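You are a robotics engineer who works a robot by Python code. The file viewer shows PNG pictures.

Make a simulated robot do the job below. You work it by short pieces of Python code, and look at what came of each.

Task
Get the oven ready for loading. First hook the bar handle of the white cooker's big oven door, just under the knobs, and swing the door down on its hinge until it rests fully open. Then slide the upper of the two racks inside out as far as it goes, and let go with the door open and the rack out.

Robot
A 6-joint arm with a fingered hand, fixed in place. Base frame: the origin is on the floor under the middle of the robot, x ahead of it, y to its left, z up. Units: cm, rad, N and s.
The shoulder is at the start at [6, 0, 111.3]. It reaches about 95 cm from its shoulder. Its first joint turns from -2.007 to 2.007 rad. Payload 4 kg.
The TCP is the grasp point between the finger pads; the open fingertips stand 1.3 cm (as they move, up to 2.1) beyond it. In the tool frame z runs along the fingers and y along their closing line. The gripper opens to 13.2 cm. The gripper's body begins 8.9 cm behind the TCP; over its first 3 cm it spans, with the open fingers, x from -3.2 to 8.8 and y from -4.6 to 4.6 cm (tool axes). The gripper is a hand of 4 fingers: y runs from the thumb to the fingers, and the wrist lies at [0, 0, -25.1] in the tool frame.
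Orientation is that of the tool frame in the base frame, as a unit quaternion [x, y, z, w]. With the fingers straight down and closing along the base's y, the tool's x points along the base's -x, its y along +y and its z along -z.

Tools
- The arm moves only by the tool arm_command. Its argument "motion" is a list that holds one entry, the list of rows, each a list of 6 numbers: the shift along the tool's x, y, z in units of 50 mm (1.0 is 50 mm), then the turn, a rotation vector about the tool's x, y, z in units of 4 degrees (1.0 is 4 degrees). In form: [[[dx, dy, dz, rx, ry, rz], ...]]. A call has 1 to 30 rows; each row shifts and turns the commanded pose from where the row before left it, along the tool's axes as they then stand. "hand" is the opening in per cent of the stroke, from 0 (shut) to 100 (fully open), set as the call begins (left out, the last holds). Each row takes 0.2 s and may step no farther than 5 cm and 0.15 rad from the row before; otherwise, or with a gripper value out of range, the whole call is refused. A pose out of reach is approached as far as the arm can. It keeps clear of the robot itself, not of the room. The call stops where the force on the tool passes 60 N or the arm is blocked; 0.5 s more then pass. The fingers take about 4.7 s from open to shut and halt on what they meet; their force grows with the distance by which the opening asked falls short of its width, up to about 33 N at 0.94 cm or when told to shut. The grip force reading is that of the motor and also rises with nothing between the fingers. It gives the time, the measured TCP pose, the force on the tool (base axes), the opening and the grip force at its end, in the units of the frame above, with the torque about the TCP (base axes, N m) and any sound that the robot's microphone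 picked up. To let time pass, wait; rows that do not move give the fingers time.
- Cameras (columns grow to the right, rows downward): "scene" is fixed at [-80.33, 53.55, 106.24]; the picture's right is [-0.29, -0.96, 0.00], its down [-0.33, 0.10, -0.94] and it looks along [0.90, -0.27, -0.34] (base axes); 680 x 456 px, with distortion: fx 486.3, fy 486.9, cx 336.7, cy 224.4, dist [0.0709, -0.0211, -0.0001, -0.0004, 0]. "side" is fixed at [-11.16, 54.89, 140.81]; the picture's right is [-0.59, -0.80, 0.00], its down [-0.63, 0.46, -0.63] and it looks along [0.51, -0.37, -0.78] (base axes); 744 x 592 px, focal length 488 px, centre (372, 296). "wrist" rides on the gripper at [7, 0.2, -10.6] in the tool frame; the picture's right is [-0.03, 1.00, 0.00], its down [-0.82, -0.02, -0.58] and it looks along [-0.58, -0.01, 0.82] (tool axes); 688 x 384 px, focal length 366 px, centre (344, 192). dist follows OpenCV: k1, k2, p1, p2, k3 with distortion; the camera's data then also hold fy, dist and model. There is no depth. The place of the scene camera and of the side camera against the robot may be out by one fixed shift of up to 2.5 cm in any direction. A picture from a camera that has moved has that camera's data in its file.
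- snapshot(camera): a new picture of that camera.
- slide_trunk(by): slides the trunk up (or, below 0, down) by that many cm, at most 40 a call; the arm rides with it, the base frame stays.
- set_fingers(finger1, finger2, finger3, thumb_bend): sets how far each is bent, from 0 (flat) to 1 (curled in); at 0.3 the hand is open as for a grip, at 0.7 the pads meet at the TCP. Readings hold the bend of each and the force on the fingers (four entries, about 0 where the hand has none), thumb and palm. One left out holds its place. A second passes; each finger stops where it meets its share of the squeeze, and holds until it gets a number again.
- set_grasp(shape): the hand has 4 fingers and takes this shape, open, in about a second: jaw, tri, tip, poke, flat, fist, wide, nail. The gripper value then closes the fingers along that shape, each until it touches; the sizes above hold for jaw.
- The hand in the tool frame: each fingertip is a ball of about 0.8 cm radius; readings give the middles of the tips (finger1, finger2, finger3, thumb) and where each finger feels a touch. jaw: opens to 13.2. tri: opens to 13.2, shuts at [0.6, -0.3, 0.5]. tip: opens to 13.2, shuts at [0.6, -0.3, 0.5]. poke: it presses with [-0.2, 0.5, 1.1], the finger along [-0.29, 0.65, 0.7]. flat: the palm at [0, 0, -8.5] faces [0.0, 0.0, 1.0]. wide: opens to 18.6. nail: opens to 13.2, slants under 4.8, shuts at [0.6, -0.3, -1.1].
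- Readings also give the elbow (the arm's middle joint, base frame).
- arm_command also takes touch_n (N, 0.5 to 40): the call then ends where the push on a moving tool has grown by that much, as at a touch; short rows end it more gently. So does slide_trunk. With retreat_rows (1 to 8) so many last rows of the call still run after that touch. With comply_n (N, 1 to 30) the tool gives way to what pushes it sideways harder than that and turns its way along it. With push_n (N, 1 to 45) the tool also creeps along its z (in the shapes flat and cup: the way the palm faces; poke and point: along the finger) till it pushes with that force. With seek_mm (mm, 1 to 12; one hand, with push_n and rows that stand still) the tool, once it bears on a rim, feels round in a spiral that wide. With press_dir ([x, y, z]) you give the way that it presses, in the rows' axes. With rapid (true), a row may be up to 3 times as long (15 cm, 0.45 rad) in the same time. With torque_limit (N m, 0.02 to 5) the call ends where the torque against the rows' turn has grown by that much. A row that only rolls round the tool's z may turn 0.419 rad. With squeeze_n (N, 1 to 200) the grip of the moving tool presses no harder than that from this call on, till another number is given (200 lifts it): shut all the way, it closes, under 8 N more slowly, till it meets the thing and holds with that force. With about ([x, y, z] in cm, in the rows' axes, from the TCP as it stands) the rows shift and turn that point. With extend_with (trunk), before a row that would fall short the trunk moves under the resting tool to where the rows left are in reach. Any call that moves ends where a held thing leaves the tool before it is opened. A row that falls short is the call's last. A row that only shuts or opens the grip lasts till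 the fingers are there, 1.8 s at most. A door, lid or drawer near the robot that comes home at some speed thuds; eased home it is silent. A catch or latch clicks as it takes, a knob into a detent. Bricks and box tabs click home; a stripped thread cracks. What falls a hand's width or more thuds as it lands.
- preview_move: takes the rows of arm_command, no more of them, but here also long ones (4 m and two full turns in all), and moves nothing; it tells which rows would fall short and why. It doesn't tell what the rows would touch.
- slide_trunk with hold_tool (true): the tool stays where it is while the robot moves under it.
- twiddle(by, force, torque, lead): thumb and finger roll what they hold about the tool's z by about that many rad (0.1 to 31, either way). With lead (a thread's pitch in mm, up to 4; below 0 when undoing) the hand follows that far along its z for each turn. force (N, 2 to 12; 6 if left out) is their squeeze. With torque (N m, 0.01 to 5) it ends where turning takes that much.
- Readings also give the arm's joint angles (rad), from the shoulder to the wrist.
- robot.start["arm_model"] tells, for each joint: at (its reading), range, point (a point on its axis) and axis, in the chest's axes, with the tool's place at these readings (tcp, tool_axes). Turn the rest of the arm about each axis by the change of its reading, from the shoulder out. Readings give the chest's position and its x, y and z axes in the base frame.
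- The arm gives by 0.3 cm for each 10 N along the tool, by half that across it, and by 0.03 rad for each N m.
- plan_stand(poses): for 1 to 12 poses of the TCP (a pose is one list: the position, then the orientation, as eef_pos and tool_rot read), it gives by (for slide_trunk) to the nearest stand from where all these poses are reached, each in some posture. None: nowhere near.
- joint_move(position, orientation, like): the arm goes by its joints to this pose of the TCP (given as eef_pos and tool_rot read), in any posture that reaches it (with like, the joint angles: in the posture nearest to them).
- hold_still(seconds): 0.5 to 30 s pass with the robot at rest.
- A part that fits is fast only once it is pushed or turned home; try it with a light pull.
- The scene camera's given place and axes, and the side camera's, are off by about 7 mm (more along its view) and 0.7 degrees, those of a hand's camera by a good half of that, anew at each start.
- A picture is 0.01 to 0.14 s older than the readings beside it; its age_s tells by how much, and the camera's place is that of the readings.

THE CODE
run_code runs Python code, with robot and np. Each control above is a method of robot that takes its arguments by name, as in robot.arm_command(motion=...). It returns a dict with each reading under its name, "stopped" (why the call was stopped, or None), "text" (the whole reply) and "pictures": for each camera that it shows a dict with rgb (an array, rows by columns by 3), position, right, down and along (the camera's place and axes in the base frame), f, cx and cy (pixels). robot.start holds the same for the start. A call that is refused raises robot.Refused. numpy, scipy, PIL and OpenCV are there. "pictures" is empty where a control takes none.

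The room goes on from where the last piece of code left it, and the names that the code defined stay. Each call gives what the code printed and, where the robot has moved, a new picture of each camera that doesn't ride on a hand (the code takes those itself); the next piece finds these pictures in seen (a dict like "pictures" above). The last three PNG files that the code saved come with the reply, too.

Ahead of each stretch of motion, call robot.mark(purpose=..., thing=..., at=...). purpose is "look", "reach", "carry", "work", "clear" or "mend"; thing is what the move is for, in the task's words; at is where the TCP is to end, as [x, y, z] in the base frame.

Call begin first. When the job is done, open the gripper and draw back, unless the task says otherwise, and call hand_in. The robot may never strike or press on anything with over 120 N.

Request:
begin()

```text
The code runs in /workdir/runs/start0.
t: 0.0
eef_pos: [55.04, -8.9, 96.05]
tool_rot: [0.001, 1.0, 0.0, 0.001]
ft_force: [-0.3, 0.8, -0.3]
wrist_torque: [0.05, -0.03, -0.02]
gripper_width: 13.2
grasp_force: 0.0
shape: jaw
bend: [0.3, 0.3, 0.3, 0.3]
finger forces: [0.0, 0.0, 0.0, 0.0, 0.1, 0.0]
fingertips: [[1.81, 7.41, 0.47], [-1.8, 7.41, 0.53], [-1.88, -7.41, 0.44], [1.8, -7.37, 0.5]]
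joint angles: [0.18, 0.644, 0.0, 1.733, 0.0, 0.764, -1.751]
elbow: [32.07, -4.47, 140.28]
trunk travel left (down, up): [-82.0, 17.0]
chest position: [0.08, 0.03, 111.31]
chest axes: [[1.0, 0.0, 0.0], [0.0, 1.0, 0.0], [0.0, 0.0, 1.0]]
at 0 s; pictures: scene, side
```

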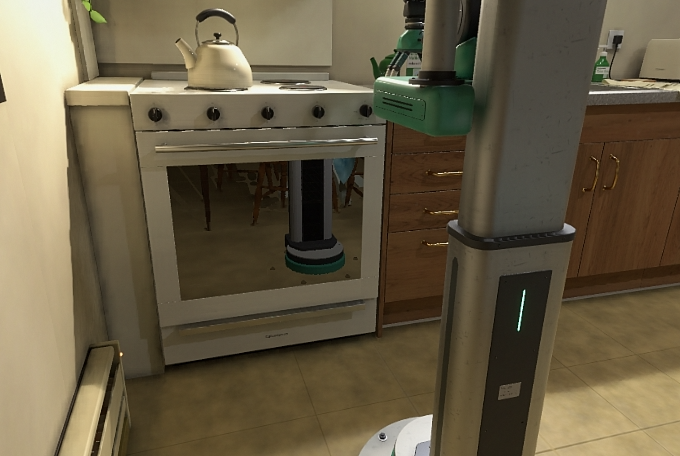

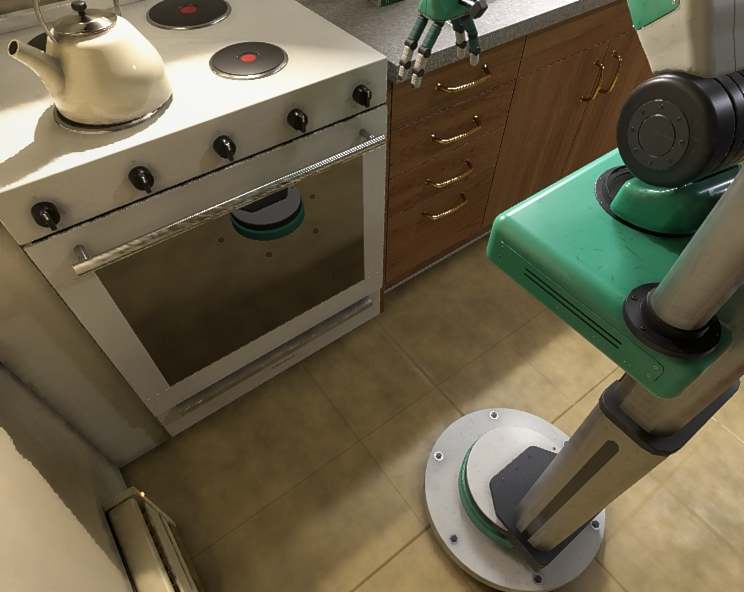

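```python
import numpy as np, cv2, json
from PIL import Image
S=robot.start
print(S.keys())
print(S['arm_model'])
for k,p in S['pictures'].items():
    print(k,{a:b for a,b in p.items() if a!='rgb'})
    im=Image.fromarray(p['rgb']); im.save(f'{k}0.png')
Image.fromarray(S['pictures']['scene']['rgb']).crop((100,60,420,390)).resize((1280,1320),Image.BICUBIC).save('a.png')
Image.fromarray(S['pictures']['side']['rgb']).crop((0,40,420,460)).resize((1260,1260),Image.BICUBIC).save('b.png')
w=robot.snapshot(camera='wrist')
print(w['text'])
Image.fromarray(w['pictures']['wrist']['rgb']).save('w.png')
```

```text
dict_keys(['stopped', 'text', 't', 'eef_pos', 'tool_rot', 'ft_force', 'wrist_torque', 'gripper_width', 'grasp_force', 'shape', 'bend', 'finger forces', 'fingertips', 'joint angles', 'elbow', 'trunk travel left (down, up)', 'chest position', 'chest axes', 'pictures', 'arm_model'])
{'at': [0.17907, 0.64368, 0.0, 1.73311, -0.00017, 0.76498, -1.74987], 'range': [[-1.95477, 1.95477], [-0.31416, 2.70526], [0.0, 0.0], [0.03491, 2.56563], [-2.86234, 2.86234], [-2.00713, 2.00713], [-3.00197, 3.00197]], 'point': [[6.0, 0.0, -10.0], [6.0, 0.0, 0.0], [12.91, -1.25, 9.35], [31.96, -4.7, 28.95], [41.15, -6.36, 24.6], [55.05, -8.88, 9.87], [55.05, -8.88, 2.87]], 'axis': [[0.0, 0.0, -1.0], [0.1781, 0.984, 0.0], [0.0, 0.0, 0.0], [0.1781, 0.984, 0.0], [0.6814, -0.1233, -0.7215], [0.178, 0.984, -0.0001], [0.0, -0.0001, -1.0]], 'slides': [False, False, False, False, False, False, False], 'tcp': [55.05, -8.88, -15.26], 'tool_axes': [[-1.0, 0.0, 0.0], [0.0, 1.0, -0.0001], [0.0, -0.0001, -1.0]]}
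scene {'position': array([-80.33,  53.55, 106.24]), 'right': array([-0.288 , -0.9576,  0.    ]), 'down': array([-0.3252,  0.0978, -0.9406]), 'along': array([ 0.9007, -0.2708, -0.3396]), 'f': 486.3, 'cx': 336.7, 'cy': 224.4, 'fy': 486.9, 'dist': array([ 0.0709, -0.0211, -0.0001, -0.0004,  0.    ]), 'model': 'radial', 'age_s': 0.048}
wrist {'position': array([ 48.12,  -8.7 , 106.61]), 'right': array([2.520e-02, 9.997e-01, 6.000e-04]), 'down': array([ 0.8161, -0.0209,  0.5776]), 'along': array([ 0.5774, -0.0141, -0.8163]), 'f': 365.7, 'cx': 344.0, 'cy': 192.0, 'age_s': 0.024}
side {'position': array([-11.16,  54.89, 140.81]), 'right': array([-0.5946, -0.8041,  0.    ]), 'down': array([-0.6253,  0.4624, -0.6286]), 'along': array([ 0.5054, -0.3737, -0.7777]), 'f': 488.0, 'cx': 372.0, 'cy': 296.0, 'age_s': 0.049}
taken
at 0 s; pictures: a.png, b.png, w.png
```

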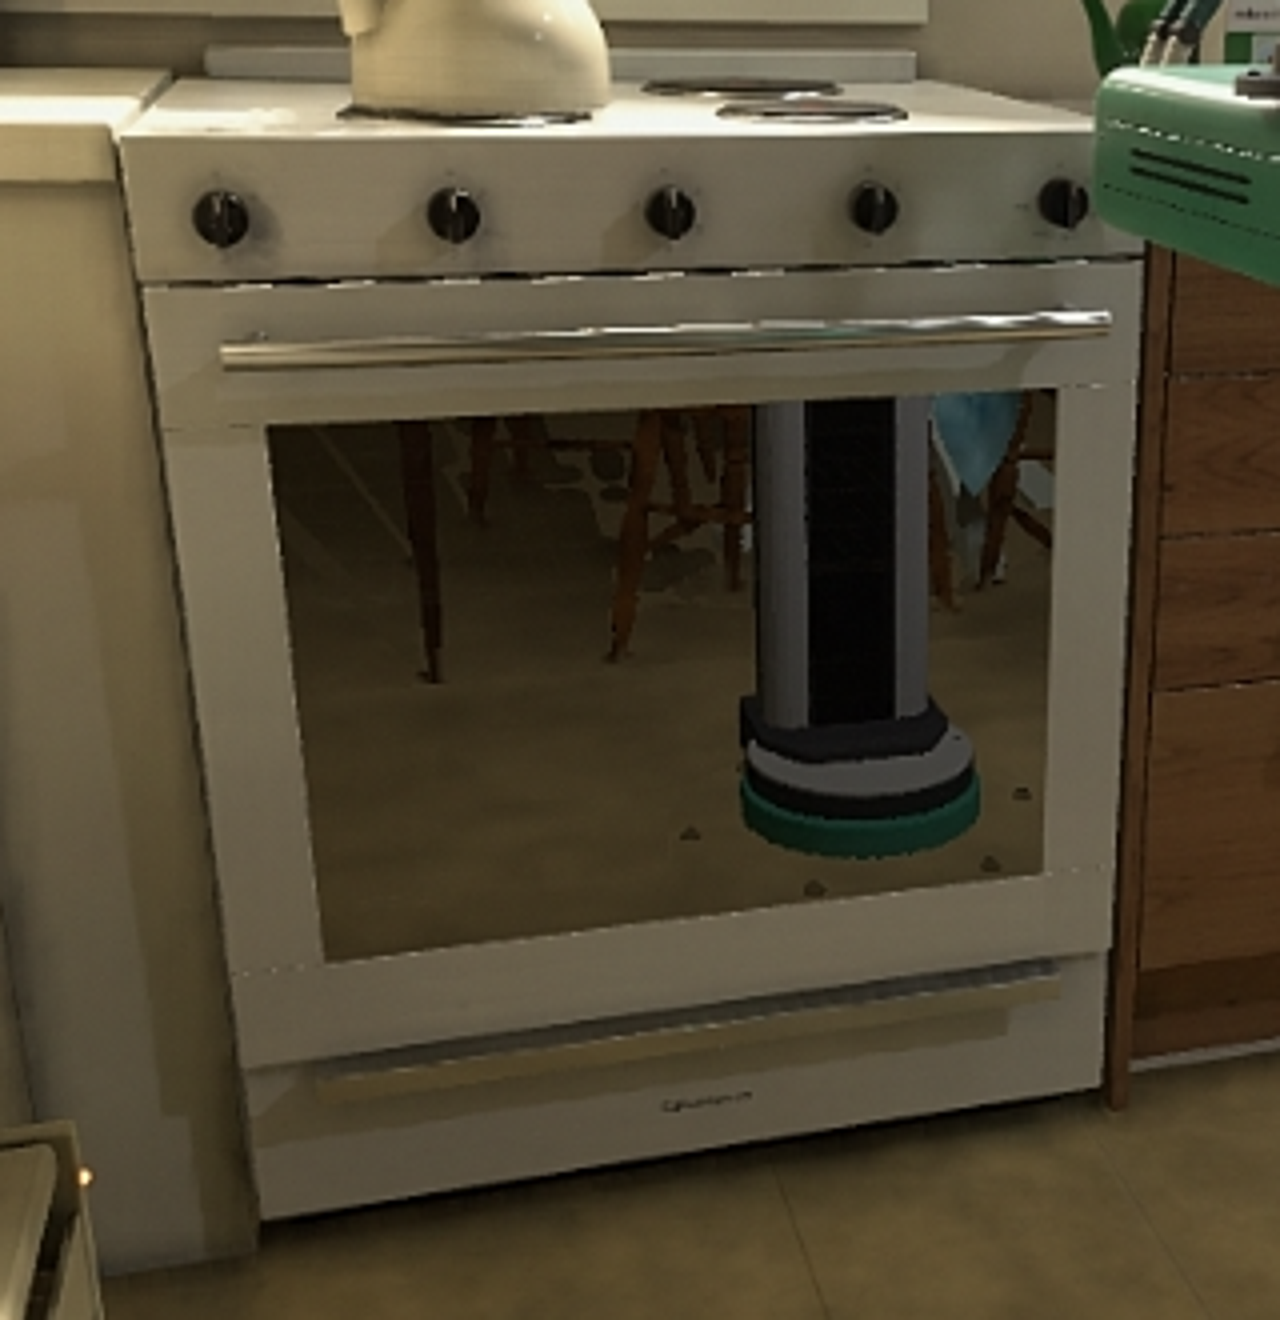

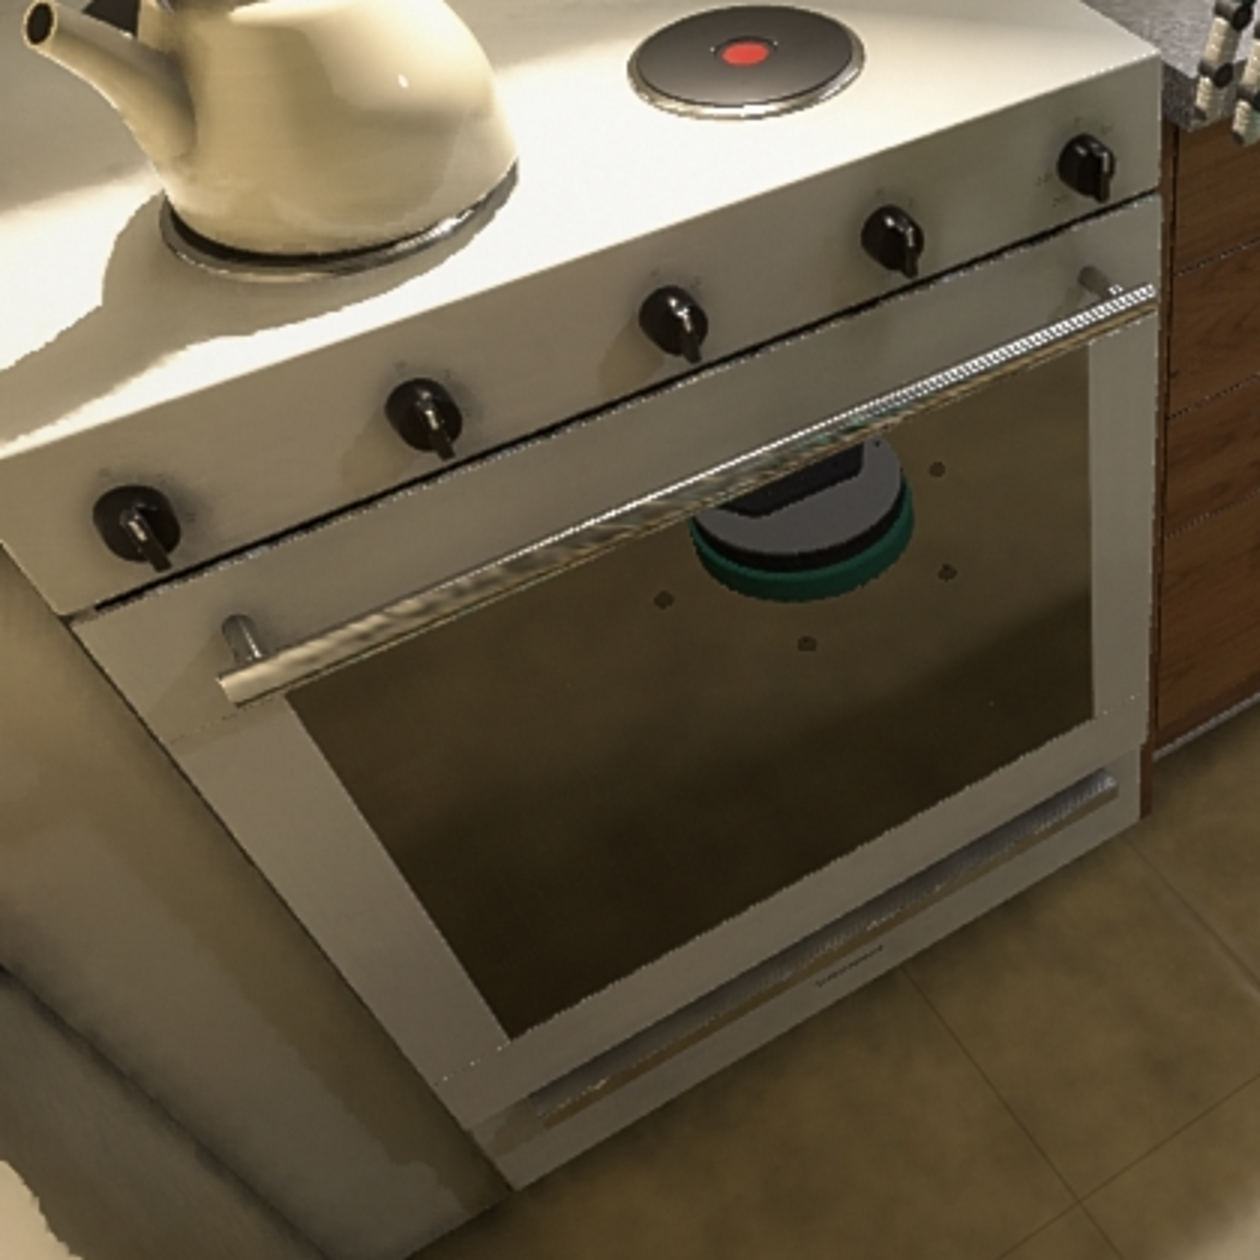

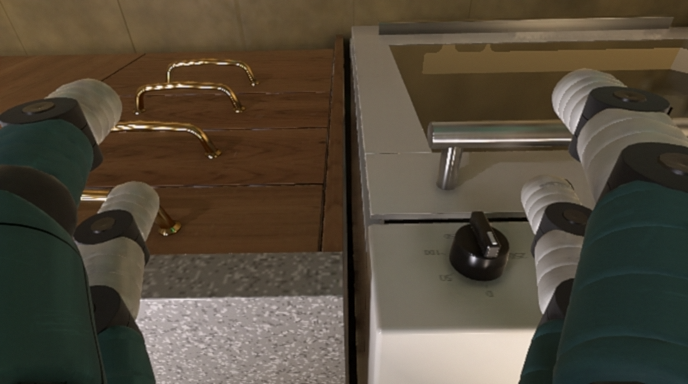

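```python
from scipy.spatial.transform import Rotation as R
def ray(p,uv):
    u,v=uv
    if 'dist' in p and p['dist'] is not None:
        K=np.array([[p['f'],0,p['cx']],[0,p.get('fy',p['f']),p['cy']],[0,0,1]])
        x,y=cv2.undistortPoints(np.array([[[u,v]]],float),K,np.array(p['dist']))[0,0]
    else: x,y=(u-p['cx'])/p['f'],(v-p['cy'])/p['f']
    d=x*np.array(p['right'])+y*np.array(p['down'])+np.array(p['along'])
    return np.array(p['position'],float),d/np.linalg.norm(d)
def proj(p,X):
    d=np.array(X,float)-p['position']; c=np.array([d@p['right'],d@p['down'],d@p['along']])
    K=np.array([[p['f'],0,p['cx']],[0,p.get('fy',p['f']),p['cy']],[0,0,1]])
    dist=np.array(p['dist']) if 'dist' in p else np.zeros(5)
    return cv2.projectPoints(c[None],np.zeros(3),np.zeros(3),K,dist)[0][0,0]
def tri(*rs):
    A=np.zeros((3,3));b=np.zeros(3)
    for o,d in rs:
        M=np.eye(3)-np.outer(d,d);A+=M;b+=M@o
    X=np.linalg.solve(A,b)
    return X,[round(float(np.linalg.norm(np.cross(X-o,d))),2) for o,d in rs]
P0=S['pictures']; sc,sd,wr=P0['scene'],P0['side'],P0['wrist']
A=lambda u,v:(100+u/4-.5,60+v/4-.5)
B=lambda u,v:(u/3-.5,40+v/3-.5)
pts={'barL':(A(221,357),B(226,690),None),'barR':(A(1110,322),B(1156,299),(430,136)),
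'doorTL':(A(143,288),B(72,622),None),'doorTR':(A(1143,260),B(1159,194),(370,217)),
'doorBL':(A(243,1068),B(470,1130),None),'doorBR':(A(1110,948),B(1146,745),(352,27)),
'winTL':(A(267,425),B(285,695),None),'winBL':(A(325,962),B(512,1040),None),'winBR':(A(1043,874),B(1093,717),(389,45)),
'botL':(A(261,1220),B(515,1190),None),'botR':(A(1102,1086),B(1139,820),None),
'knob1':(A(221,218),B(138,525),None),'knob5':(A(1064,203),B(1087,165),(479,250)),'knob3':(A(671,212),B(675,320),None),
'postL':(A(258,338),B(236,625),None),'postR':(A(1064,308),B(1090,277),(447,184))}
for k,(a,b,c) in pts.items():
    X,e=tri(ray(sc,a),ray(sd,b)); s=f'{k} {X.round(1)} {e}'
    if c:
        X,e=tri(ray(sc,a),ray(sd,b),ray(wr,c)); s+=f'  | 3: {X.round(1)} {e}'
    print(s)
# check fingertips
Rt=R.from_quat(S['tool_rot'])
im=cv2.resize(sd['rgb'][0:120,360:520],None,fx=6,fy=6,interpolation=cv2.INTER_CUBIC)
for t in S['fingertips']:
    X=np.array(S['eef_pos'])+Rt.apply(t); u,v=proj(sd,X); print(X,u,v,proj(wr,X),proj(sc,X))
    cv2.circle(im,(int((u+.5-360)*6),int((v+.5)*6)),4,(255,0,0),-1)
Image.fromarray(im).save('a.png')
Image.fromarray(wr['rgb']).resize((1376,768),Image.BICUBIC).save('w.png')
```

```text
barL [62.8 62.6 79.8] [0.24, 0.24]
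barR [62.6 -2.9 79.3] [0.26, 0.26]  | 3: [61.7 -2.3 79.7] [0.38, 0.4, 0.25]
doorTL [68.  67.4 83.9] [0.2, 0.2]
doorTR [68.9 -8.  82.9] [0.17, 0.17]  | 3: [67.5 -7.2 83.4] [0.31, 0.53, 0.28]
doorBL [67.  67.6 22.1] [0.53, 0.53]
doorBR [67.6 -6.7 20.9] [0.39, 0.39]  | 3: [65.6 -6.4 22.1] [0.86, 1.02, 1.41]
winTL [67.3 60.5 73.9] [0.19, 0.19]
winBL [67.5 60.8 30.3] [0.4, 0.4]
winBR [68.5 -0.5 28.9] [0.45, 0.45]  | 3: [67.1  0.1 29.9] [0.56, 0.71, 0.47]
botL [68.6 68.   6.8] [0.48, 0.48]
botR [69.3 -7.1  5.4] [0.53, 0.53]
knob1 [67.  61.8 88.6] [0.11, 0.11]
knob5 [68.1 -0.8 87.8] [0.24, 0.24]  | 3: [66.5  0.  88.3] [0.42, 0.57, 0.26]
knob3 [67.8 30.5 88.1] [0.15, 0.15]
postL [67.1 60.4 80.3] [0.06, 0.06]
postR [67.4 -0.6 79.6] [0.07, 0.07]  | 3: [66.5 -0.1 79.9] [0.21, 0.3, 0.15]
[53.24576721 -1.48639577 95.57639577] 410.6709859198859 87.67162703512355 [570.05325617 119.85532453] [386.83991827  87.52694344]
[56.85587277 -1.49361587 95.52361587] 398.3515562702756 79.97481982876093 [537.86794736 207.0342794 ] [382.12683962  86.8081802 ]
[ 56.90605251 -16.31374605  95.61374605] 457.1721915637777 57.09182693518562 [152.92704741 217.2637497 ] [428.49478254  85.15379147]
[ 53.22626723 -16.26638627  95.54638627] 469.94184619830554 64.70521660924402 [118.82161045 129.51890067] [434.11812005  86.25030201]
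at 0 s; pictures: a.png, w.png
```

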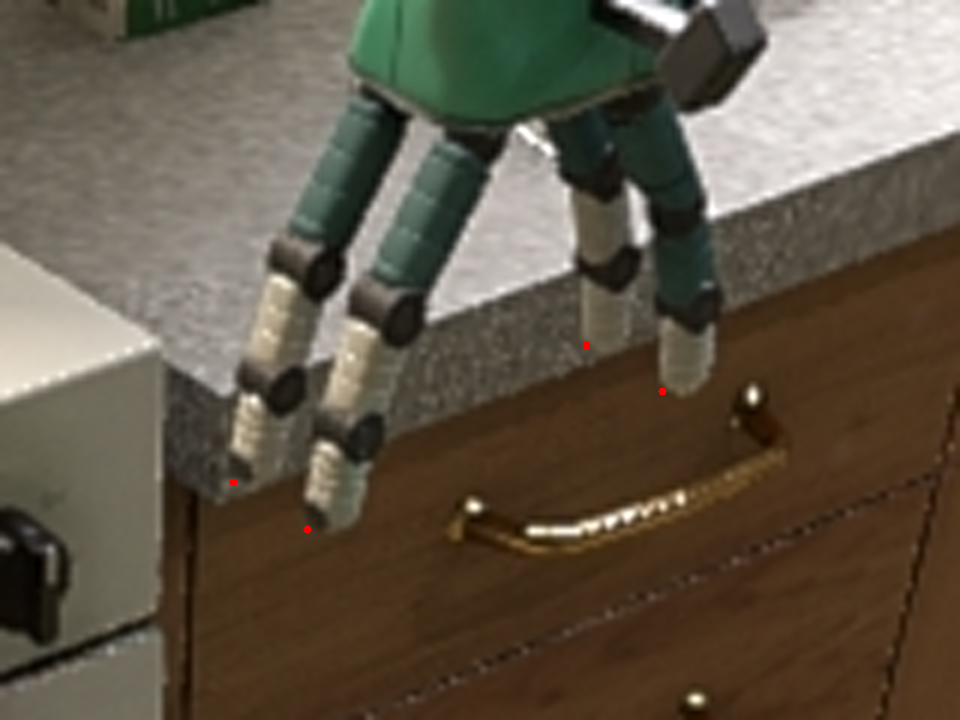

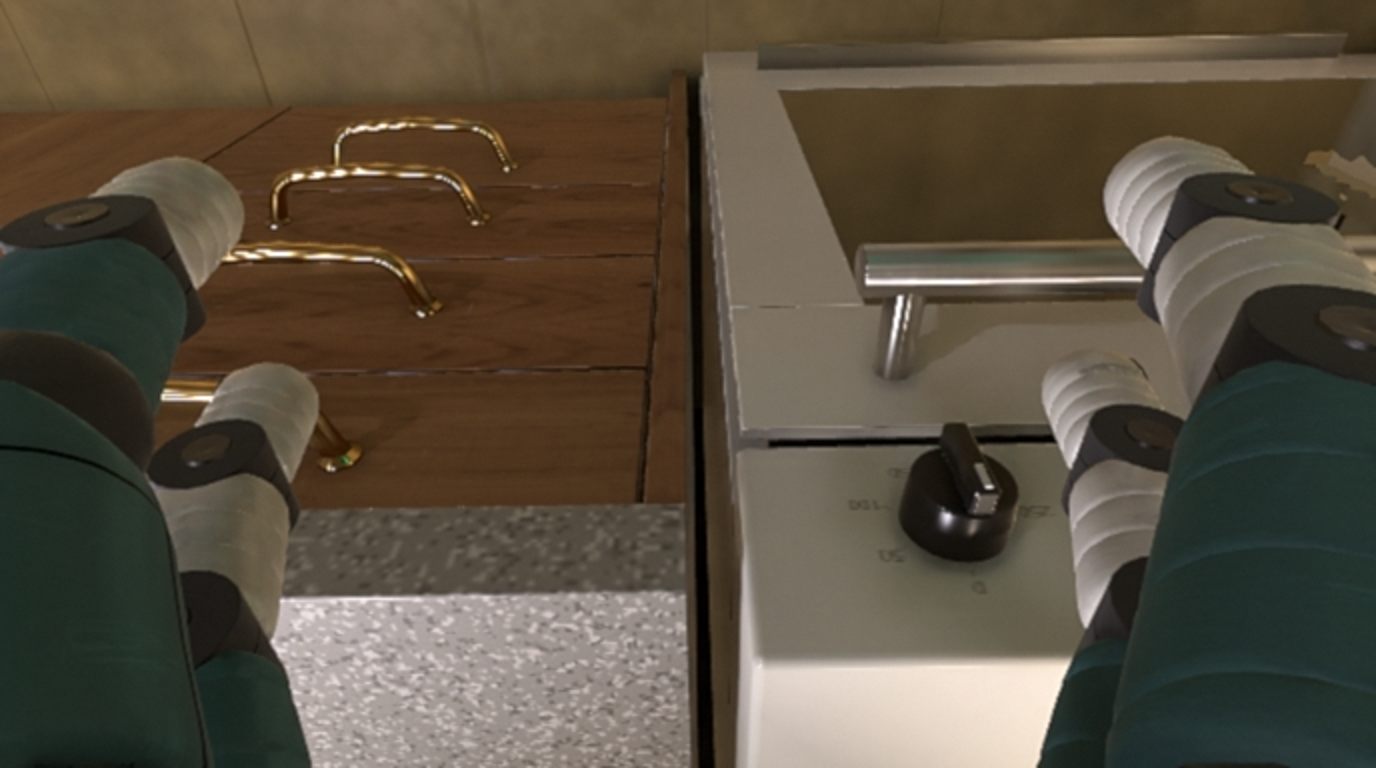

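```python
def crop(p,box,s,name,marks=()):
    x0,y0,x1,y1=box
    im=cv2.resize(np.ascontiguousarray(p['rgb'][y0:y1,x0:x1]),None,fx=s,fy=s,interpolation=cv2.INTER_CUBIC)
    for X in marks:
        u,v=proj(p,X); cv2.circle(im,(int((u+.5-x0)*s),int((v+.5-y0)*s)),3,(255,0,0),-1)
    Image.fromarray(im).save(name)
def onplane(p,uv,ax,val):
    o,d=ray(p,uv); return o+d*(val-o[ax])/d[ax]
for uv in [(494,415),(439,456),(453,539),(538,579),(596,524)]:
    print(onplane(sd,uv,2,1.5).round(1))
print('bolt scene',onplane(sc,(383,436),2,1.5))
crop(sd,(420,100,744,592),3,'a.png')
crop(sc,(340,0,620,260),4,'b.png')
crop(sc,(0,280,240,456),4,'c.png')
```

```text
[ 19.4 -14.2   1.5]
[19.8  7.8  1.5]
[ 1.  19.5  1.5]
[-18.4   8.7   1.5]
[-18.9 -13.6   1.5]
bolt scene [23.11327343  8.60600263  1.5       ]
at 0 s; pictures: a.png, b.png, c.png
```

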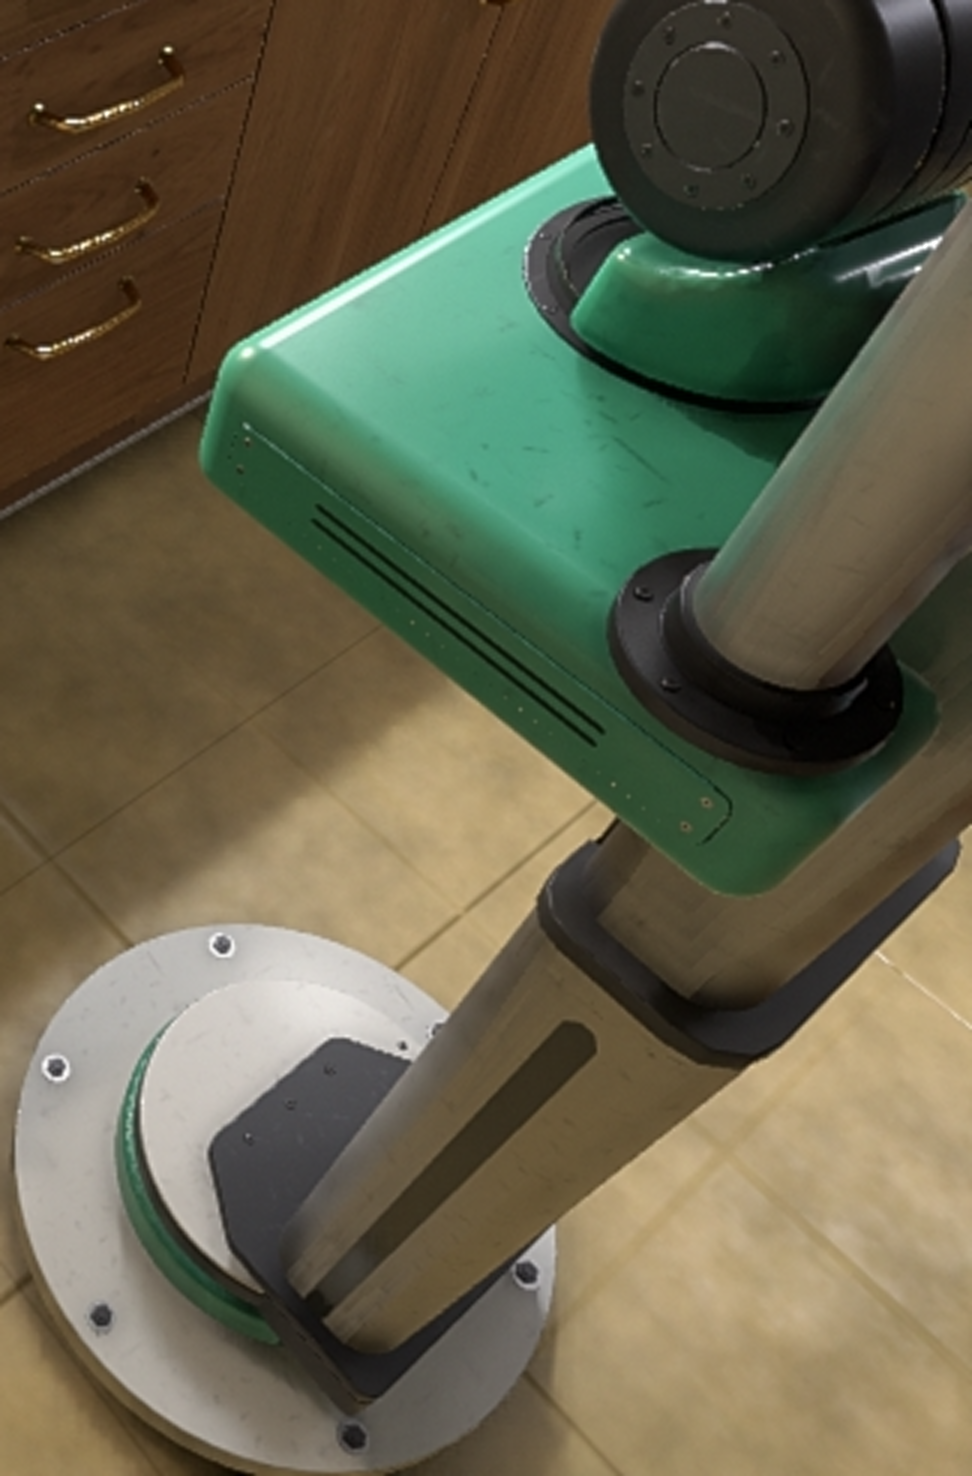

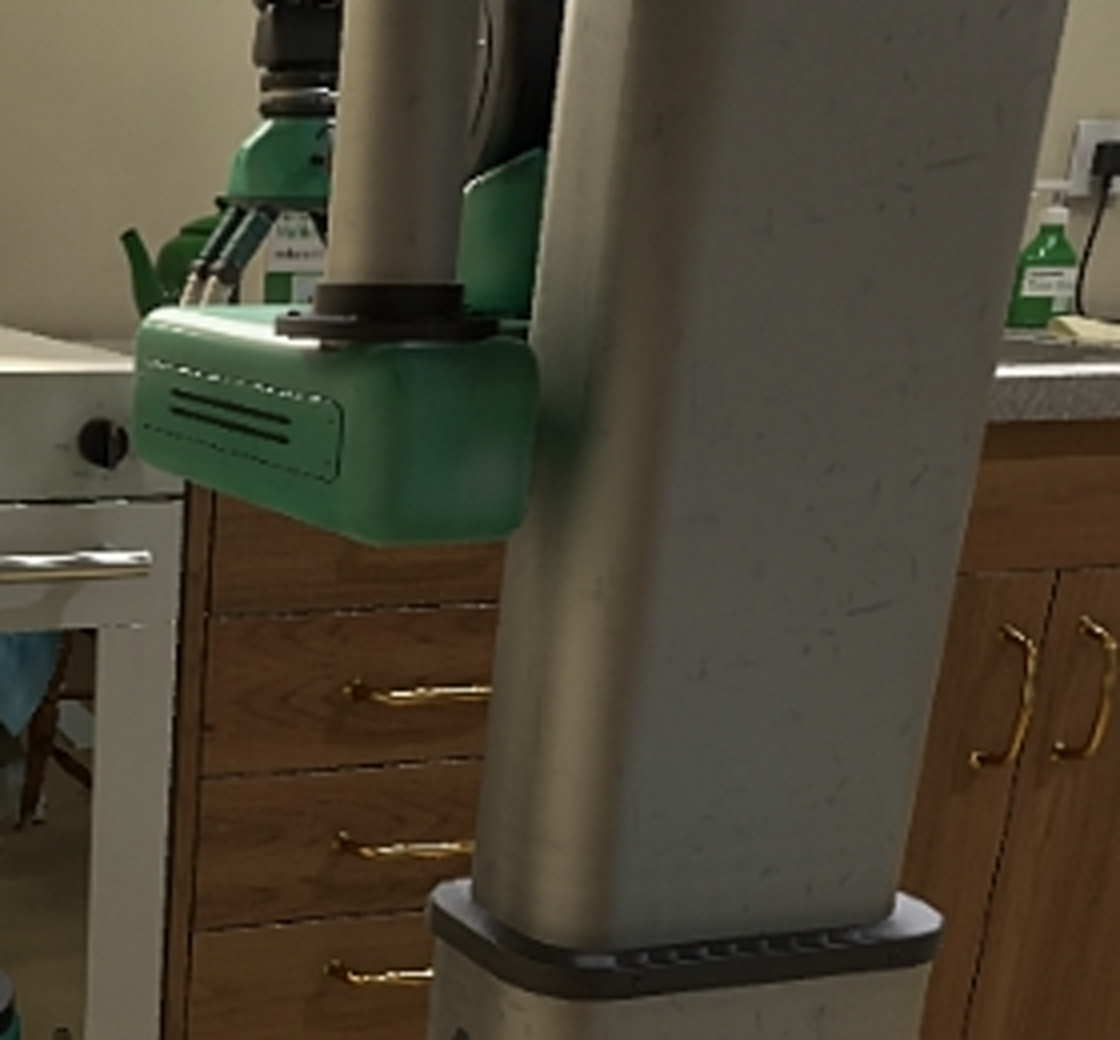

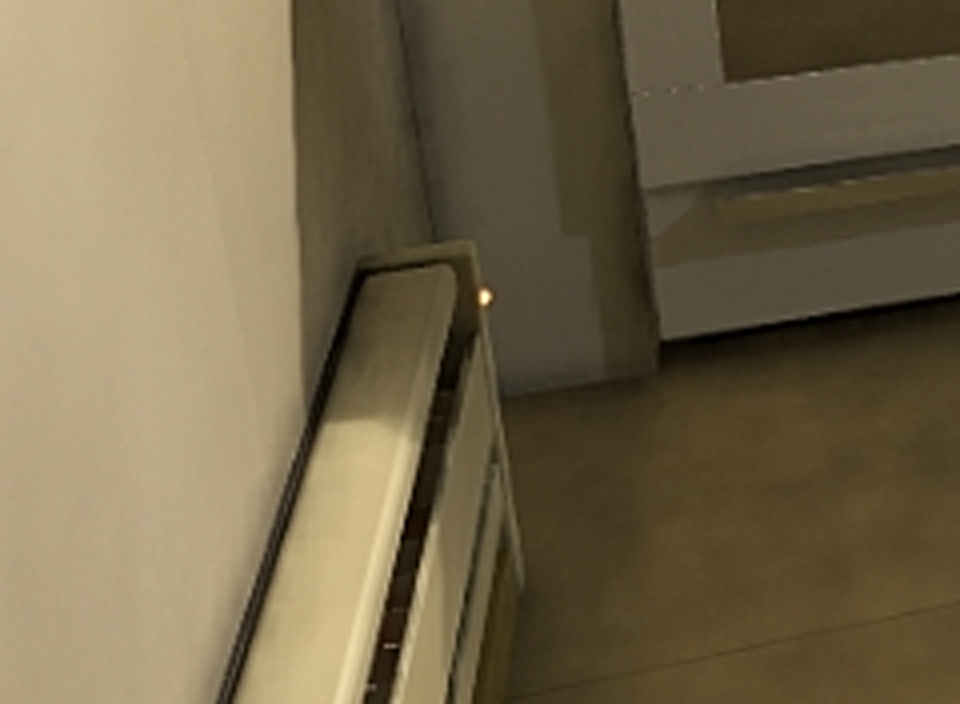

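```python
from scipy.optimize import least_squares
def adj(p,dp,dr):
    q=dict(p); Rr=R.from_rotvec(dr)
    q['position']=np.array(p['position'])+dp
    for k in('right','down','along'): q[k]=Rr.apply(p[k])
    return q
names=list(pts)
X0=np.array([tri(ray(sc,pts[k][0]),ray(sd,pts[k][1]))[0] for k in names])
tipsW=[np.array(S['eef_pos'])+Rt.apply(t) for t in S['fingertips']]
tipsSide=[(360+u/6-.5,v/6-.5) for u,v in[(328,507),(252,460),(606,325),(685,369)]]
tipsWr=[(u/2-.5,v/2-.5) for u,v in[(1165,197),(1092,398),(268,412),(185,214)]]
bolts=[(494,415),(439,456),(453,539),(538,579),(596,524)]; bang=np.radians([-30,30,90,150,210])
def unpack(x):
    sh=x[:3]
    return adj(sc,sh+x[3:6],x[6:9]),adj(sd,sh+x[9:12],x[12:15]),adj(wr,x[15:18],x[18:21]),x[23:].reshape(-1,3)
def res(x):
    a,b,c,X=unpack(x); r=[x[:3]/1.3,x[3:6]/.6,x[6:9]/.009,x[9:12]/.6,x[12:15]/.009,x[15:18]/.35,x[18:21]/.005]
    D=dict(zip(names,X))
    for k in names:
        s=2 if k[:4] in('knob','post') else .7
        for cam,uv in zip((a,b,c),pts[k]):
            if uv is not None: r.append((proj(cam,D[k])-uv)/(s*(1.5 if cam is c else 1)))
    for T,uv,uw in zip(tipsW,tipsSide,tipsWr): r.append((proj(b,T)-uv)/1.); r.append((proj(c,T)-uw)/8)
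    for uv,t in zip(bolts,bang): r.append((proj(b,[x[21]*np.cos(t),x[21]*np.sin(t),x[22]])-uv)/1.)
    r.append((proj(a,[x[21]*np.cos(bang[1]),x[21]*np.sin(bang[1]),x[22]])-(383,436))/1.)
    face=[D[k][0] for k in names if k[:3] in('doo','win')]
    r.append((np.array(face)-np.mean(face))/.2)
    for l,m in[('barL','barR'),('doorTL','doorTR'),('doorBL','doorBR'),('winBL','winBR'),('botL','botR')]: r.append([(D[l][2]-D[m][2])/.1,(D[l][0]-D[m][0])/.3])
    for l,m in[('doorTL','doorBL'),('doorTR','doorBR'),('winTL','winBL')]: r.append([(D[l][1]-D[m][1])/.1])
    return np.concatenate(r)
o=least_squares(res,np.r_[np.zeros(21),22,3,X0.ravel()],x_scale='jac')
print(o.cost,o.x[:23].round(3))
scA,sdA,wrA,X=unpack(o.x); camx=o.x[:21].copy()
for k,x in zip(names,X): print(k,x.round(1))
SA=lambda u,v:(420+u/3-.5,100+v/3-.5); SB=lambda u,v:(340+u/4-.5,v/4-.5)
print('carr front top',tri(ray(scA,SB(150,316)),ray(sdA,SA(240,355))))
print('carr front bot',tri(ray(scA,SB(140,455)),ray(sdA,SA(205,470))))
print('carr back bot',tri(ray(scA,SB(372,543)),ray(sdA,SA(740,893))))
print('heater lamp',tri(ray(scA,(121,354)),ray(sdA,(142,495))))
print('wall corner floor',onplane(sdA,(120,468),2,0))
print('col top',tri(ray(scA,SB(432,897)),ray(sdA,SA(542,890))))
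print('mast',tri(ray(scA,SB(390,285)),ray(sdA,SA(785,620))))
```

```text
40.78992201196752 [-1.8200e-01  6.8200e-01 -1.8500e-01  1.6800e-01  2.4000e-02  1.7200e-01
 -1.1000e-02  4.0000e-03  2.0000e-03 -2.0700e-01  1.2200e-01 -2.1200e-01
 -1.0000e-03 -0.0000e+00  4.0000e-03  6.2000e-01  1.3800e-01 -5.8700e-01
  3.0000e-03 -1.3000e-02  6.0000e-03  2.1298e+01  6.2160e+00]
barL [62.6 63.4 79.3]
barR [62.6 -1.8 79.3]
doorTL [67.8 68.2 83.2]
doorTR [67.9 -6.7 83.2]
doorBL [67.6 68.2 20.6]
doorBR [67.4 -6.6 20.6]
winTL [67.6 61.3 73.1]
winBL [67.7 61.3 29.2]
winBR [67.9  0.3 29.2]
botL [68.8 68.4  5.6]
botR [68.9 -6.6  5.6]
knob1 [67.1 62.7 87.9]
knob5 [67.1  0.5 88. ]
knob3 [67.6 31.4 87.8]
postL [67.2 61.4 79.6]
postR [67.3  0.3 79.4]
carr front top (array([ 15.16044358,  17.11820856, 100.51774265]), [0.15, 0.15])
carr front bot (array([15.31232553, 17.24635655, 93.74793129]), [0.21, 0.21])
carr back bot (array([-10.36205379,  16.92543271,  93.62567638]), [0.5, 0.5])
heater lamp (array([47.19593621, 77.1250842 , 25.88092947]), [0.1, 0.1])
wall corner floor [71.59637751 84.55182548  0.        ]
col top (array([-4.22373701,  9.26763693, 75.74448307]), [0.31, 0.31])
mast (array([ -5.82918169,  14.83642501, 103.03153871]), [0.37, 0.37])
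at 0 s; pictures: none, as the robot has not moved
```

```python
AM=S['arm_model']; idx=[0,1,3,4,5,6]
at=np.array(AM['at'])[idx]; rng=np.array(AM['range'])[idx]; JP=np.array(AM['point'])[idx]; JA=np.array(AM['axis'])[idx]; JA/=np.linalg.norm(JA,axis=1)[:,None]
T0=np.array(AM['tool_axes']).T
def fk(q,h):
    Rm=np.eye(3); t=np.array([0,0,h],float); P=[]
    for i in range(6):
        P.append(Rm@JP[i]+t)
        Ri=R.from_rotvec(JA[i]*(q[i]-at[i])).as_matrix()
        t=t+Rm@(JP[i]-Ri@JP[i]); Rm=Rm@Ri
    return Rm@np.array(AM['tcp'])+t,R.from_matrix(Rm@T0),P
def ik(p,Ro,h,q0,bounded=False):
    def f(q):
        a,b,_=fk(q,h); return np.r_[a-p,20*(b*Ro.inv()).as_rotvec()]
    o=least_squares(f,np.clip(q0,rng[:,0]+1e-3,rng[:,1]-1e-3),bounds=(rng[:,0],rng[:,1])) if bounded else least_squares(f,q0,method='lm')
    return o.x,np.sqrt(2*o.cost),np.min(np.minimum(o.x-rng[:,0],rng[:,1]-o.x))
def ori(pitch,yaw=0,up=1):
    p=np.radians(pitch); z=np.array([np.cos(p),0,-np.sin(p)]); y=up*np.array([np.sin(p),0,np.cos(p)])
    return R.from_rotvec(np.radians(yaw)*y*up)*R.from_matrix(np.c_[np.cross(y,z),y,z])
H=np.array([69.,21.5]); BAR=np.array([62.6,79.3])
def doorpt(P,th,H=H):
    t=np.radians(th); d=np.array(P)-H
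    return H+np.array([d[0]*np.cos(t)-d[1]*np.sin(t),d[0]*np.sin(t)+d[1]*np.cos(t)])
np.set_printoptions(precision=2,suppress=True,linewidth=160)
from scipy.spatial.transform import Slerp
for up in(1,-1):
  for yg in (45,50):
    print('up',up,'yg',yg)
    q=at.copy()
    Rg=ori(25,0,up); pg=np.array([BAR[0],yg,BAR[1]])-Rg.apply([0,0,8])
    sl=Slerp([0,1],R.concatenate([Rt,Rg]))
    for s in np.linspace(0,1,11):
        q,e,m=ik(np.array(S['eef_pos'])*(1-s)+pg*s,sl(s),111.3,q)
        if yg==45:print('  ap',round(s,1),q,round(e,2),round(m,2))
    for th,h in [(0,95),(15,95),(30,95),(45,90),(60,80),(75,70),(83,60),(90,52)]:
        b=doorpt(BAR,th); Ro=ori(25-25*th/90,0,up); p=np.array([b[0],yg,b[1]])+Ro.apply([0,0,2])
        q,e,m=ik(p,Ro,h,q); print(th,h,p,q,round(e,2),round(m,2))
```

```text
up 1 yg 45
  ap 0.0 [ 0.18  0.64  1.74  0.    0.76 -1.75] 0.0 0.83
  ap 0.1 [ 0.12  0.62  1.86  0.17  0.59 -1.69] 0.0 0.7
  ap 0.2 [ 0.04  0.6   1.98  0.42  0.39 -1.71] 0.0 0.58
  ap 0.3 [-0.06  0.61  2.09  1.03  0.21 -2.09] 0.0 0.47
  ap 0.4 [-0.18  0.65  2.18  2.36  0.22 -3.17] 0.0 -0.16
  ap 0.5 [-0.32  0.71  2.23  2.99  0.4  -3.52] 0.0 -0.51
  ap 0.6 [-0.49  0.79  2.22  3.3   0.6  -3.52] 0.0 -0.52
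  ap 0.7 [-0.65  0.89  2.15  3.56  0.74 -3.47] 0.0 -0.7
  ap 0.8 [-0.81  0.99  2.02  3.83  0.84 -3.43] 0.0 -0.96
  ap 0.9 [-0.94  1.11  1.81  4.1   0.91 -3.44] 0.0 -1.23
  ap 1.0 [-1.04  1.25  1.53  4.37  0.98 -3.52] 0.0 -1.5
0 95 [64.41 45.   78.45] [-0.9   1.07  1.41  4.46  0.82 -3.86] 0.0 -1.6
15 95 [49.73 45.   74.96] [-1.15  1.06  1.74  4.44  1.09 -3.49] 0.0 -1.57
30 95 [36.47 45.   67.78] [-1.43  1.24  1.78  4.61  1.26 -3.27] 0.0 -1.75
45 90 [25.56 45.   57.41] [-1.68  1.41  1.65  4.84  1.36 -3.23] 0.0 -1.98
60 80 [17.72 45.   44.57] [-1.86  1.54  1.46  5.01  1.47 -3.27] 0.0 -2.15
75 70 [13.51 45.   30.13] [-1.94  1.72  1.19  5.09  1.58 -3.35] 0.0 -2.23
83 60 [12.85 45.   22.12] [-1.96  1.7   1.22  5.1   1.62 -3.35] 0.0 -2.23
90 52 [13.2 45.  15.1] [-1.95  1.69  1.23  5.08  1.65 -3.35] 0.0 -2.22
up 1 yg 50
0 95 [64.41 50.   78.45] [-0.95  1.16  1.18  4.63  0.83 -4.05] 0.0 -1.77
15 95 [49.73 50.   74.96] [-1.19  1.12  1.54  4.55  1.07 -3.65] 0.0 -1.68
30 95 [36.47 50.   67.78] [-1.44  1.28  1.58  4.67  1.26 -3.44] 0.0 -1.81
45 90 [25.56 50.   57.41] [-1.67  1.45  1.44  4.86  1.38 -3.4 ] 0.0 -2.0
60 80 [17.72 50.   44.57] [-1.83  1.59  1.24  5.    1.51 -3.44] 0.0 -2.14
75 70 [13.51 50.   30.13] [-1.91  1.79  0.92  5.05  1.64 -3.54] 0.0 -2.19
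83 60 [12.85 50.   22.12] [-1.92  1.76  0.96  5.05  1.68 -3.54] 0.0 -2.19
90 52 [13.2 50.  15.1] [-1.92  1.76  0.97  5.03  1.71 -3.53] 0.0 -2.17
up -1 yg 45
  ap 0.0 [ 0.18  0.64  1.74  0.    0.76 -1.75] 0.0 0.83
  ap 0.1 [ 0.03  0.61  1.87 -0.15  0.56 -1.62] 0.0 0.69
  ap 0.2 [-0.13  0.61  1.97 -0.44  0.42 -1.33] 0.0 0.59
  ap 0.3 [-0.29  0.64  2.03 -0.91  0.36 -0.86] 0.0 0.54
  ap 0.4 [-0.44  0.69  2.05 -1.34  0.41 -0.43] 0.0 0.52
  ap 0.5 [-0.59  0.76  2.03 -1.59  0.51 -0.2 ] 0.0 0.53
  ap 0.6 [-0.72  0.85  1.98 -1.7   0.63 -0.12] 0.0 0.58
  ap 0.7 [-0.82  0.94  1.9  -1.77  0.74 -0.12] 0.0 0.66
  ap 0.8 [-0.91  1.04  1.8  -1.82  0.84 -0.17] 0.0 0.76
  ap 0.9 [-0.98  1.15  1.68 -1.86  0.92 -0.26] 0.0 0.89
  ap 1.0 [-1.04  1.25  1.53 -1.92  0.98 -0.38] 0.0 0.92
0 95 [64.41 45.   78.45] [-0.9   1.07  1.41 -1.82  0.82 -0.72] 0.0 1.04
15 95 [49.73 45.   74.96] [-1.15  1.06  1.74 -1.85  1.09 -0.35] 0.0 0.81
30 95 [36.47 45.   67.78] [-1.43  1.24  1.78 -1.67  1.26 -0.13] 0.0 0.53
45 90 [25.56 45.   57.41] [-1.68  1.41  1.65 -1.44  1.36 -0.08] 0.0 0.27
60 80 [17.72 45.   44.57] [-1.86  1.54  1.46 -1.27  1.47 -0.13] 0.0 0.1
75 70 [13.51 45.   30.13] [-1.94  1.72  1.19 -1.19  1.58 -0.21] 0.0 0.01
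83 60 [12.85 45.   22.12] [-1.96  1.7   1.22 -1.19  1.62 -0.21] 0.0 -0.0
90 52 [13.2 45.  15.1] [-1.95  1.69  1.23 -1.2   1.65 -0.21] 0.0 0.0
up -1 yg 50
0 95 [64.41 50.   78.45] [-0.95  1.16  1.18 -1.65  0.83 -0.91] 0.0 1.0
15 95 [49.73 50.   74.96] [-1.19  1.12  1.54 -1.74  1.07 -0.51] 0.0 0.77
30 95 [36.47 50.   67.78] [-1.44  1.28  1.58 -1.61  1.26 -0.3 ] 0.0 0.51
45 90 [25.56 50.   57.41] [-1.67  1.45  1.44 -1.42  1.38 -0.26] 0.0 0.28
60 80 [17.72 50.   44.57] [-1.83  1.59  1.24 -1.28  1.51 -0.3 ] 0.0 0.13
75 70 [13.51 50.   30.13] [-1.91  1.79  0.92 -1.23  1.64 -0.4 ] 0.0 0.05
83 60 [12.85 50.   22.12] [-1.92  1.76  0.96 -1.24  1.68 -0.4 ] 0.0 0.03
90 52 [13.2 50.  15.1] [-1.92  1.76  0.97 -1.25  1.71 -0.39] 0.0 0.04
at 0 s; pictures: none, as the robot has not moved
```

```python
def rows_from(p0,R0,poses):
    rows=[];p=np.array(p0,float);Rc=R0
    for pn,Rn in poses:
        d=Rc.inv().apply(np.array(pn)-p)/5; r=np.degrees((Rc.inv()*Rn).as_rotvec())/4
        rows.append([float(v) for v in np.r_[d,r]]); p=np.array(pn,float);Rc=Rn
    return rows
def ease(n,a=.25):
    t=(np.arange(n)+.5)/n; v=np.minimum(1,np.minimum(t,1-t)/a); v=np.sin(v*np.pi/2); return np.cumsum(v)/v.sum()
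def pose(r): return np.array(r['eef_pos'],float),R.from_quat(r['tool_rot'])
def Q(r): return np.array(r['joint angles'])[idx]
def line(p0,R0,p1,R1,n,bow=(0,0,0)):
    sl=Slerp([0,1],R.concatenate([R0,R1]))
    return [(np.array(p0)*(1-s)+np.array(p1)*s+4*s*(1-s)*np.array(bow),sl(min(s,1))) for s in ease(n)]
def check(poses,h,q,every=1):
    for i,(p,Ro) in enumerate(poses):
        q,e,m=ik(p,Ro,h,q); P=fk(q,h)[2]
        if i%every==0 or i==len(poses)-1 or e>.05 or m<0: print(i,p,q,'err',round(e,2),'marg',round(m,2),'elb',P[2].round(0),'wr',P[4].round(0))
    return q
def rowmax(rows):
    a=np.array(rows); return np.linalg.norm(a[:,:3],axis=1).max()*5,np.radians(np.linalg.norm(a[:,3:],axis=1).max()*4)
def show(r):
    print('stopped',r['stopped'])
    for k in('t','eef_pos','tool_rot','ft_force','wrist_torque','gripper_width','grasp_force','bend','finger forces','fingertips','joint angles','chest position'): print(' ',k,r.get(k))
YG=53
ps=line(*pose(S),[54,YG,79.6],ori(3,0,-1),24,(-4,0,0))
q=check(ps,77,at,2); print(rowmax(rows_from(*pose(S),ps)))
sw=[]
for th in list(range(0,65,10))+[64,66,68,70,72]:
    b=doorpt(BAR,th); Ro=ori(3,0,-1); sw.append((np.array([b[0],YG,b[1]])+Ro.apply([0,0,2]),Ro))
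check(sw,77,q)
```

```text
0 [54.93 -8.49 95.94] [ 0.17  0.48  0.84 -0.01  1.82 -1.75] err 0.0 marg 0.19 elb [ 27.  -4. 110.] wr [ 55.  -8. 121.]
2 [54.12 -5.37 95.11] [ 0.08  0.36  1.06 -0.06  1.64 -1.73] err 0.0 marg 0.37 elb [ 23.  -1. 112.] wr [ 52.  -4. 120.]
4 [52.91  0.04 93.67] [-0.09  0.23  1.33 -0.17  1.41 -1.64] err 0.0 marg 0.54 elb [ 18.   1. 114.] wr [ 48.   4. 118.]
6 [51.82  6.31 92.01] [-0.31  0.15  1.54 -0.35  1.22 -1.48] err 0.0 marg 0.46 elb [ 15.   3. 115.] wr [ 44.  12. 115.]
8 [51.05 12.61 90.34] [-0.53  0.14  1.68 -0.57  1.11 -1.27] err 0.0 marg 0.45 elb [ 14.   5. 115.] wr [ 40.  20. 111.]
10 [50.61 18.9  88.66] [-0.73  0.18  1.76 -0.8   1.07 -1.06] err 0.0 marg 0.5 elb [ 14.   7. 115.] wr [ 36.  27. 107.]
12 [50.51 25.2  86.99] [-0.89  0.28  1.78 -1.02  1.08 -0.89] err 0.0 marg 0.59 elb [ 15.  11. 113.] wr [ 33.  33. 103.]
14 [50.73 31.49 85.31] [-1.01  0.4   1.76 -1.22  1.12 -0.78] err 0.0 marg 0.72 elb [ 16.  16. 111.] wr [30. 39. 98.]
16 [51.29 37.79 83.64] [-1.09  0.54  1.7  -1.4   1.17 -0.73] err 0.0 marg 0.84 elb [ 17.  21. 108.] wr [29. 44. 93.]
18 [52.17 44.06 81.98] [-1.14  0.69  1.6  -1.57  1.21 -0.73] err 0.0 marg 0.8 elb [ 18.  25. 105.] wr [28. 48. 88.]
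20 [53.2  49.47 80.54] [-1.16  0.82  1.49 -1.72  1.23 -0.77] err 0.0 marg 0.77 elb [ 18.  28. 101.] wr [28. 51. 84.]
22 [53.9  52.59 79.71] [-1.16  0.89  1.41 -1.8   1.24 -0.8 ] err 0.0 marg 0.77 elb [19. 30. 99.] wr [29. 53. 81.]
23 [54.  53.  79.6] [-1.16  0.9   1.4  -1.81  1.24 -0.81] err 0.0 marg 0.77 elb [19. 30. 98.] wr [29. 53. 81.]
(np.float64(3.2969939273094315), np.float64(0.10500302626304123))
0 [64.6 53.  79.2] [-1.01  1.04  1.11 -1.85  1.07 -0.94] err 0.0 marg 0.93 elb [25. 30. 94.] wr [40. 53. 81.]
1 [54.66 53.   77.21] [-1.15  0.95  1.39 -1.83  1.24 -0.77] err 0.0 marg 0.77 elb [20. 31. 97.] wr [30. 53. 79.]
2 [45.21 53.   73.52] [-1.31  0.95  1.55 -1.75  1.37 -0.63] err 0.0 marg 0.63 elb [15. 33. 97.] wr [20. 53. 75.]
3 [36.55 53.   68.25] [-1.47  1.03  1.6  -1.63  1.48 -0.51] err 0.0 marg 0.49 elb [10. 35. 94.] wr [11. 53. 70.]
4 [28.94 53.   61.56] [-1.61  1.17  1.55 -1.51  1.54 -0.42] err 0.0 marg 0.34 elb [ 4. 37. 89.] wr [ 4. 53. 63.]
5 [22.61 53.   53.65] [-1.73  1.36  1.39 -1.4   1.58 -0.38] err 0.0 marg 0.23 elb [-0. 38. 81.] wr [-2. 53. 55.]
6 [17.74 53.   44.75] [-1.82  1.61  1.11 -1.32  1.62 -0.41] err 0.0 marg 0.14 elb [-3. 38. 72.] wr [-7. 53. 46.]
7 [16.24 53.   40.98] [-1.84  1.73  0.94 -1.3   1.65 -0.46] err 0.0 marg 0.11 elb [-4. 37. 67.] wr [-9. 53. 42.]
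8 [15.59 53.   39.06] [-1.86  1.8   0.83 -1.3   1.66 -0.5 ] err 0.0 marg 0.1 elb [-4. 36. 65.] wr [-10.  53.  40.]
9 [15.01 53.   37.11] [-1.87  1.88  0.69 -1.29  1.68 -0.55] err 0.0 marg 0.09 elb [-4. 34. 62.] wr [-10.  53.  38.]
10 [14.49 53.   35.15] [-1.87  1.99  0.5  -1.3   1.71 -0.63] err 0.0 marg 0.08 elb [-4. 33. 58.] wr [-11.  53.  36.]
11 [14.05 53.   33.17] [-1.88  2.13  0.22 -1.31  1.74 -0.76] err 0.4 marg 0.07 elb [-4. 30. 53.] wr [-11.  53.  35.]
at 0 s; pictures: none, as the robot has not moved
```

```python
robot.mark(purpose='reach',thing='bar handle of the oven door',at=[54,YG,79.6])
r=robot.slide_trunk(by=-34,hold_tool=True); show(r)
if r['stopped'] is None:
    ps=line(*pose(r),[54,YG,79.6],ori(3,0,-1),24,(-4,0,0))
    rows=rows_from(*pose(r),ps)
    pv=robot.preview_move(motion=[rows]); print(pv['text'])
    r=robot.arm_command(motion=[rows],hand=42); show(r)
    print(r['pictures'].keys())
    w1=robot.snapshot(camera='wrist')['pictures']['wrist']
    crop(w1,(0,0,688,384),2,'w.png',[[62.6,y,79.3] for y in(45,50,53,58,63.4)]+[[67.7,61.3,79.3],[67.7,68.2,83.2],[67.7,61.3,73.1]])
```

```text
stopped None
  t 5.6
  eef_pos [55.0, -8.89, 96.1]
  tool_rot [0.001, 1.0, 0.0, 0.001]
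  ft_force [-0.4, 0.2, -0.3]
  wrist_torque [-0.02, -0.02, 0.02]
  gripper_width 13.2
  grasp_force 0.2
  bend [0.3, 0.3, 0.3, 0.3]
  finger forces [0.1, 0.1, 0.0, 0.0, 0.0, 0.0]
  fingertips [[1.81, 7.41, 0.47], [-1.8, 7.41, 0.53], [-1.88, -7.41, 0.44], [1.8, -7.37, 0.5]]
  joint angles [0.18, 0.494, 0.0, 0.817, 0.0, 1.831, -1.751]
  chest position [0.02, -0.07, 77.21]
every row is in reach
fingertips at the last pose, as now bent (base frame): [[54.0, 51.2, 72.1], [54.0, 54.8, 72.1], [54.8, 54.8, 86.9], [54.8, 51.2, 86.9]]
stopped None
  t 10.8
  eef_pos [53.75, 52.94, 79.58]
  tool_rot [0.513, -0.512, 0.487, -0.487]
  ft_force [0.3, -0.7, -0.2]
  wrist_torque [-0.02, 0.03, 0.0]
  gripper_width 5.47
  grasp_force 0.0
  bend [0.53, 0.53, 0.54, 0.53]
  finger forces [0.0, 0.1, 0.1, 0.0, 0.0, 0.0]
  fingertips [[1.82, 3.5, 0.48], [-1.8, 3.51, 0.45], [-1.81, -3.5, 0.57], [1.86, -3.62, 0.49]]
  joint angles [-1.164, 0.908, 0.0, 1.405, -1.813, 1.239, -0.799]
  chest position [0.03, -0.08, 77.21]
dict_keys([])
at 11 s; pictures: scene, side, w.png
```

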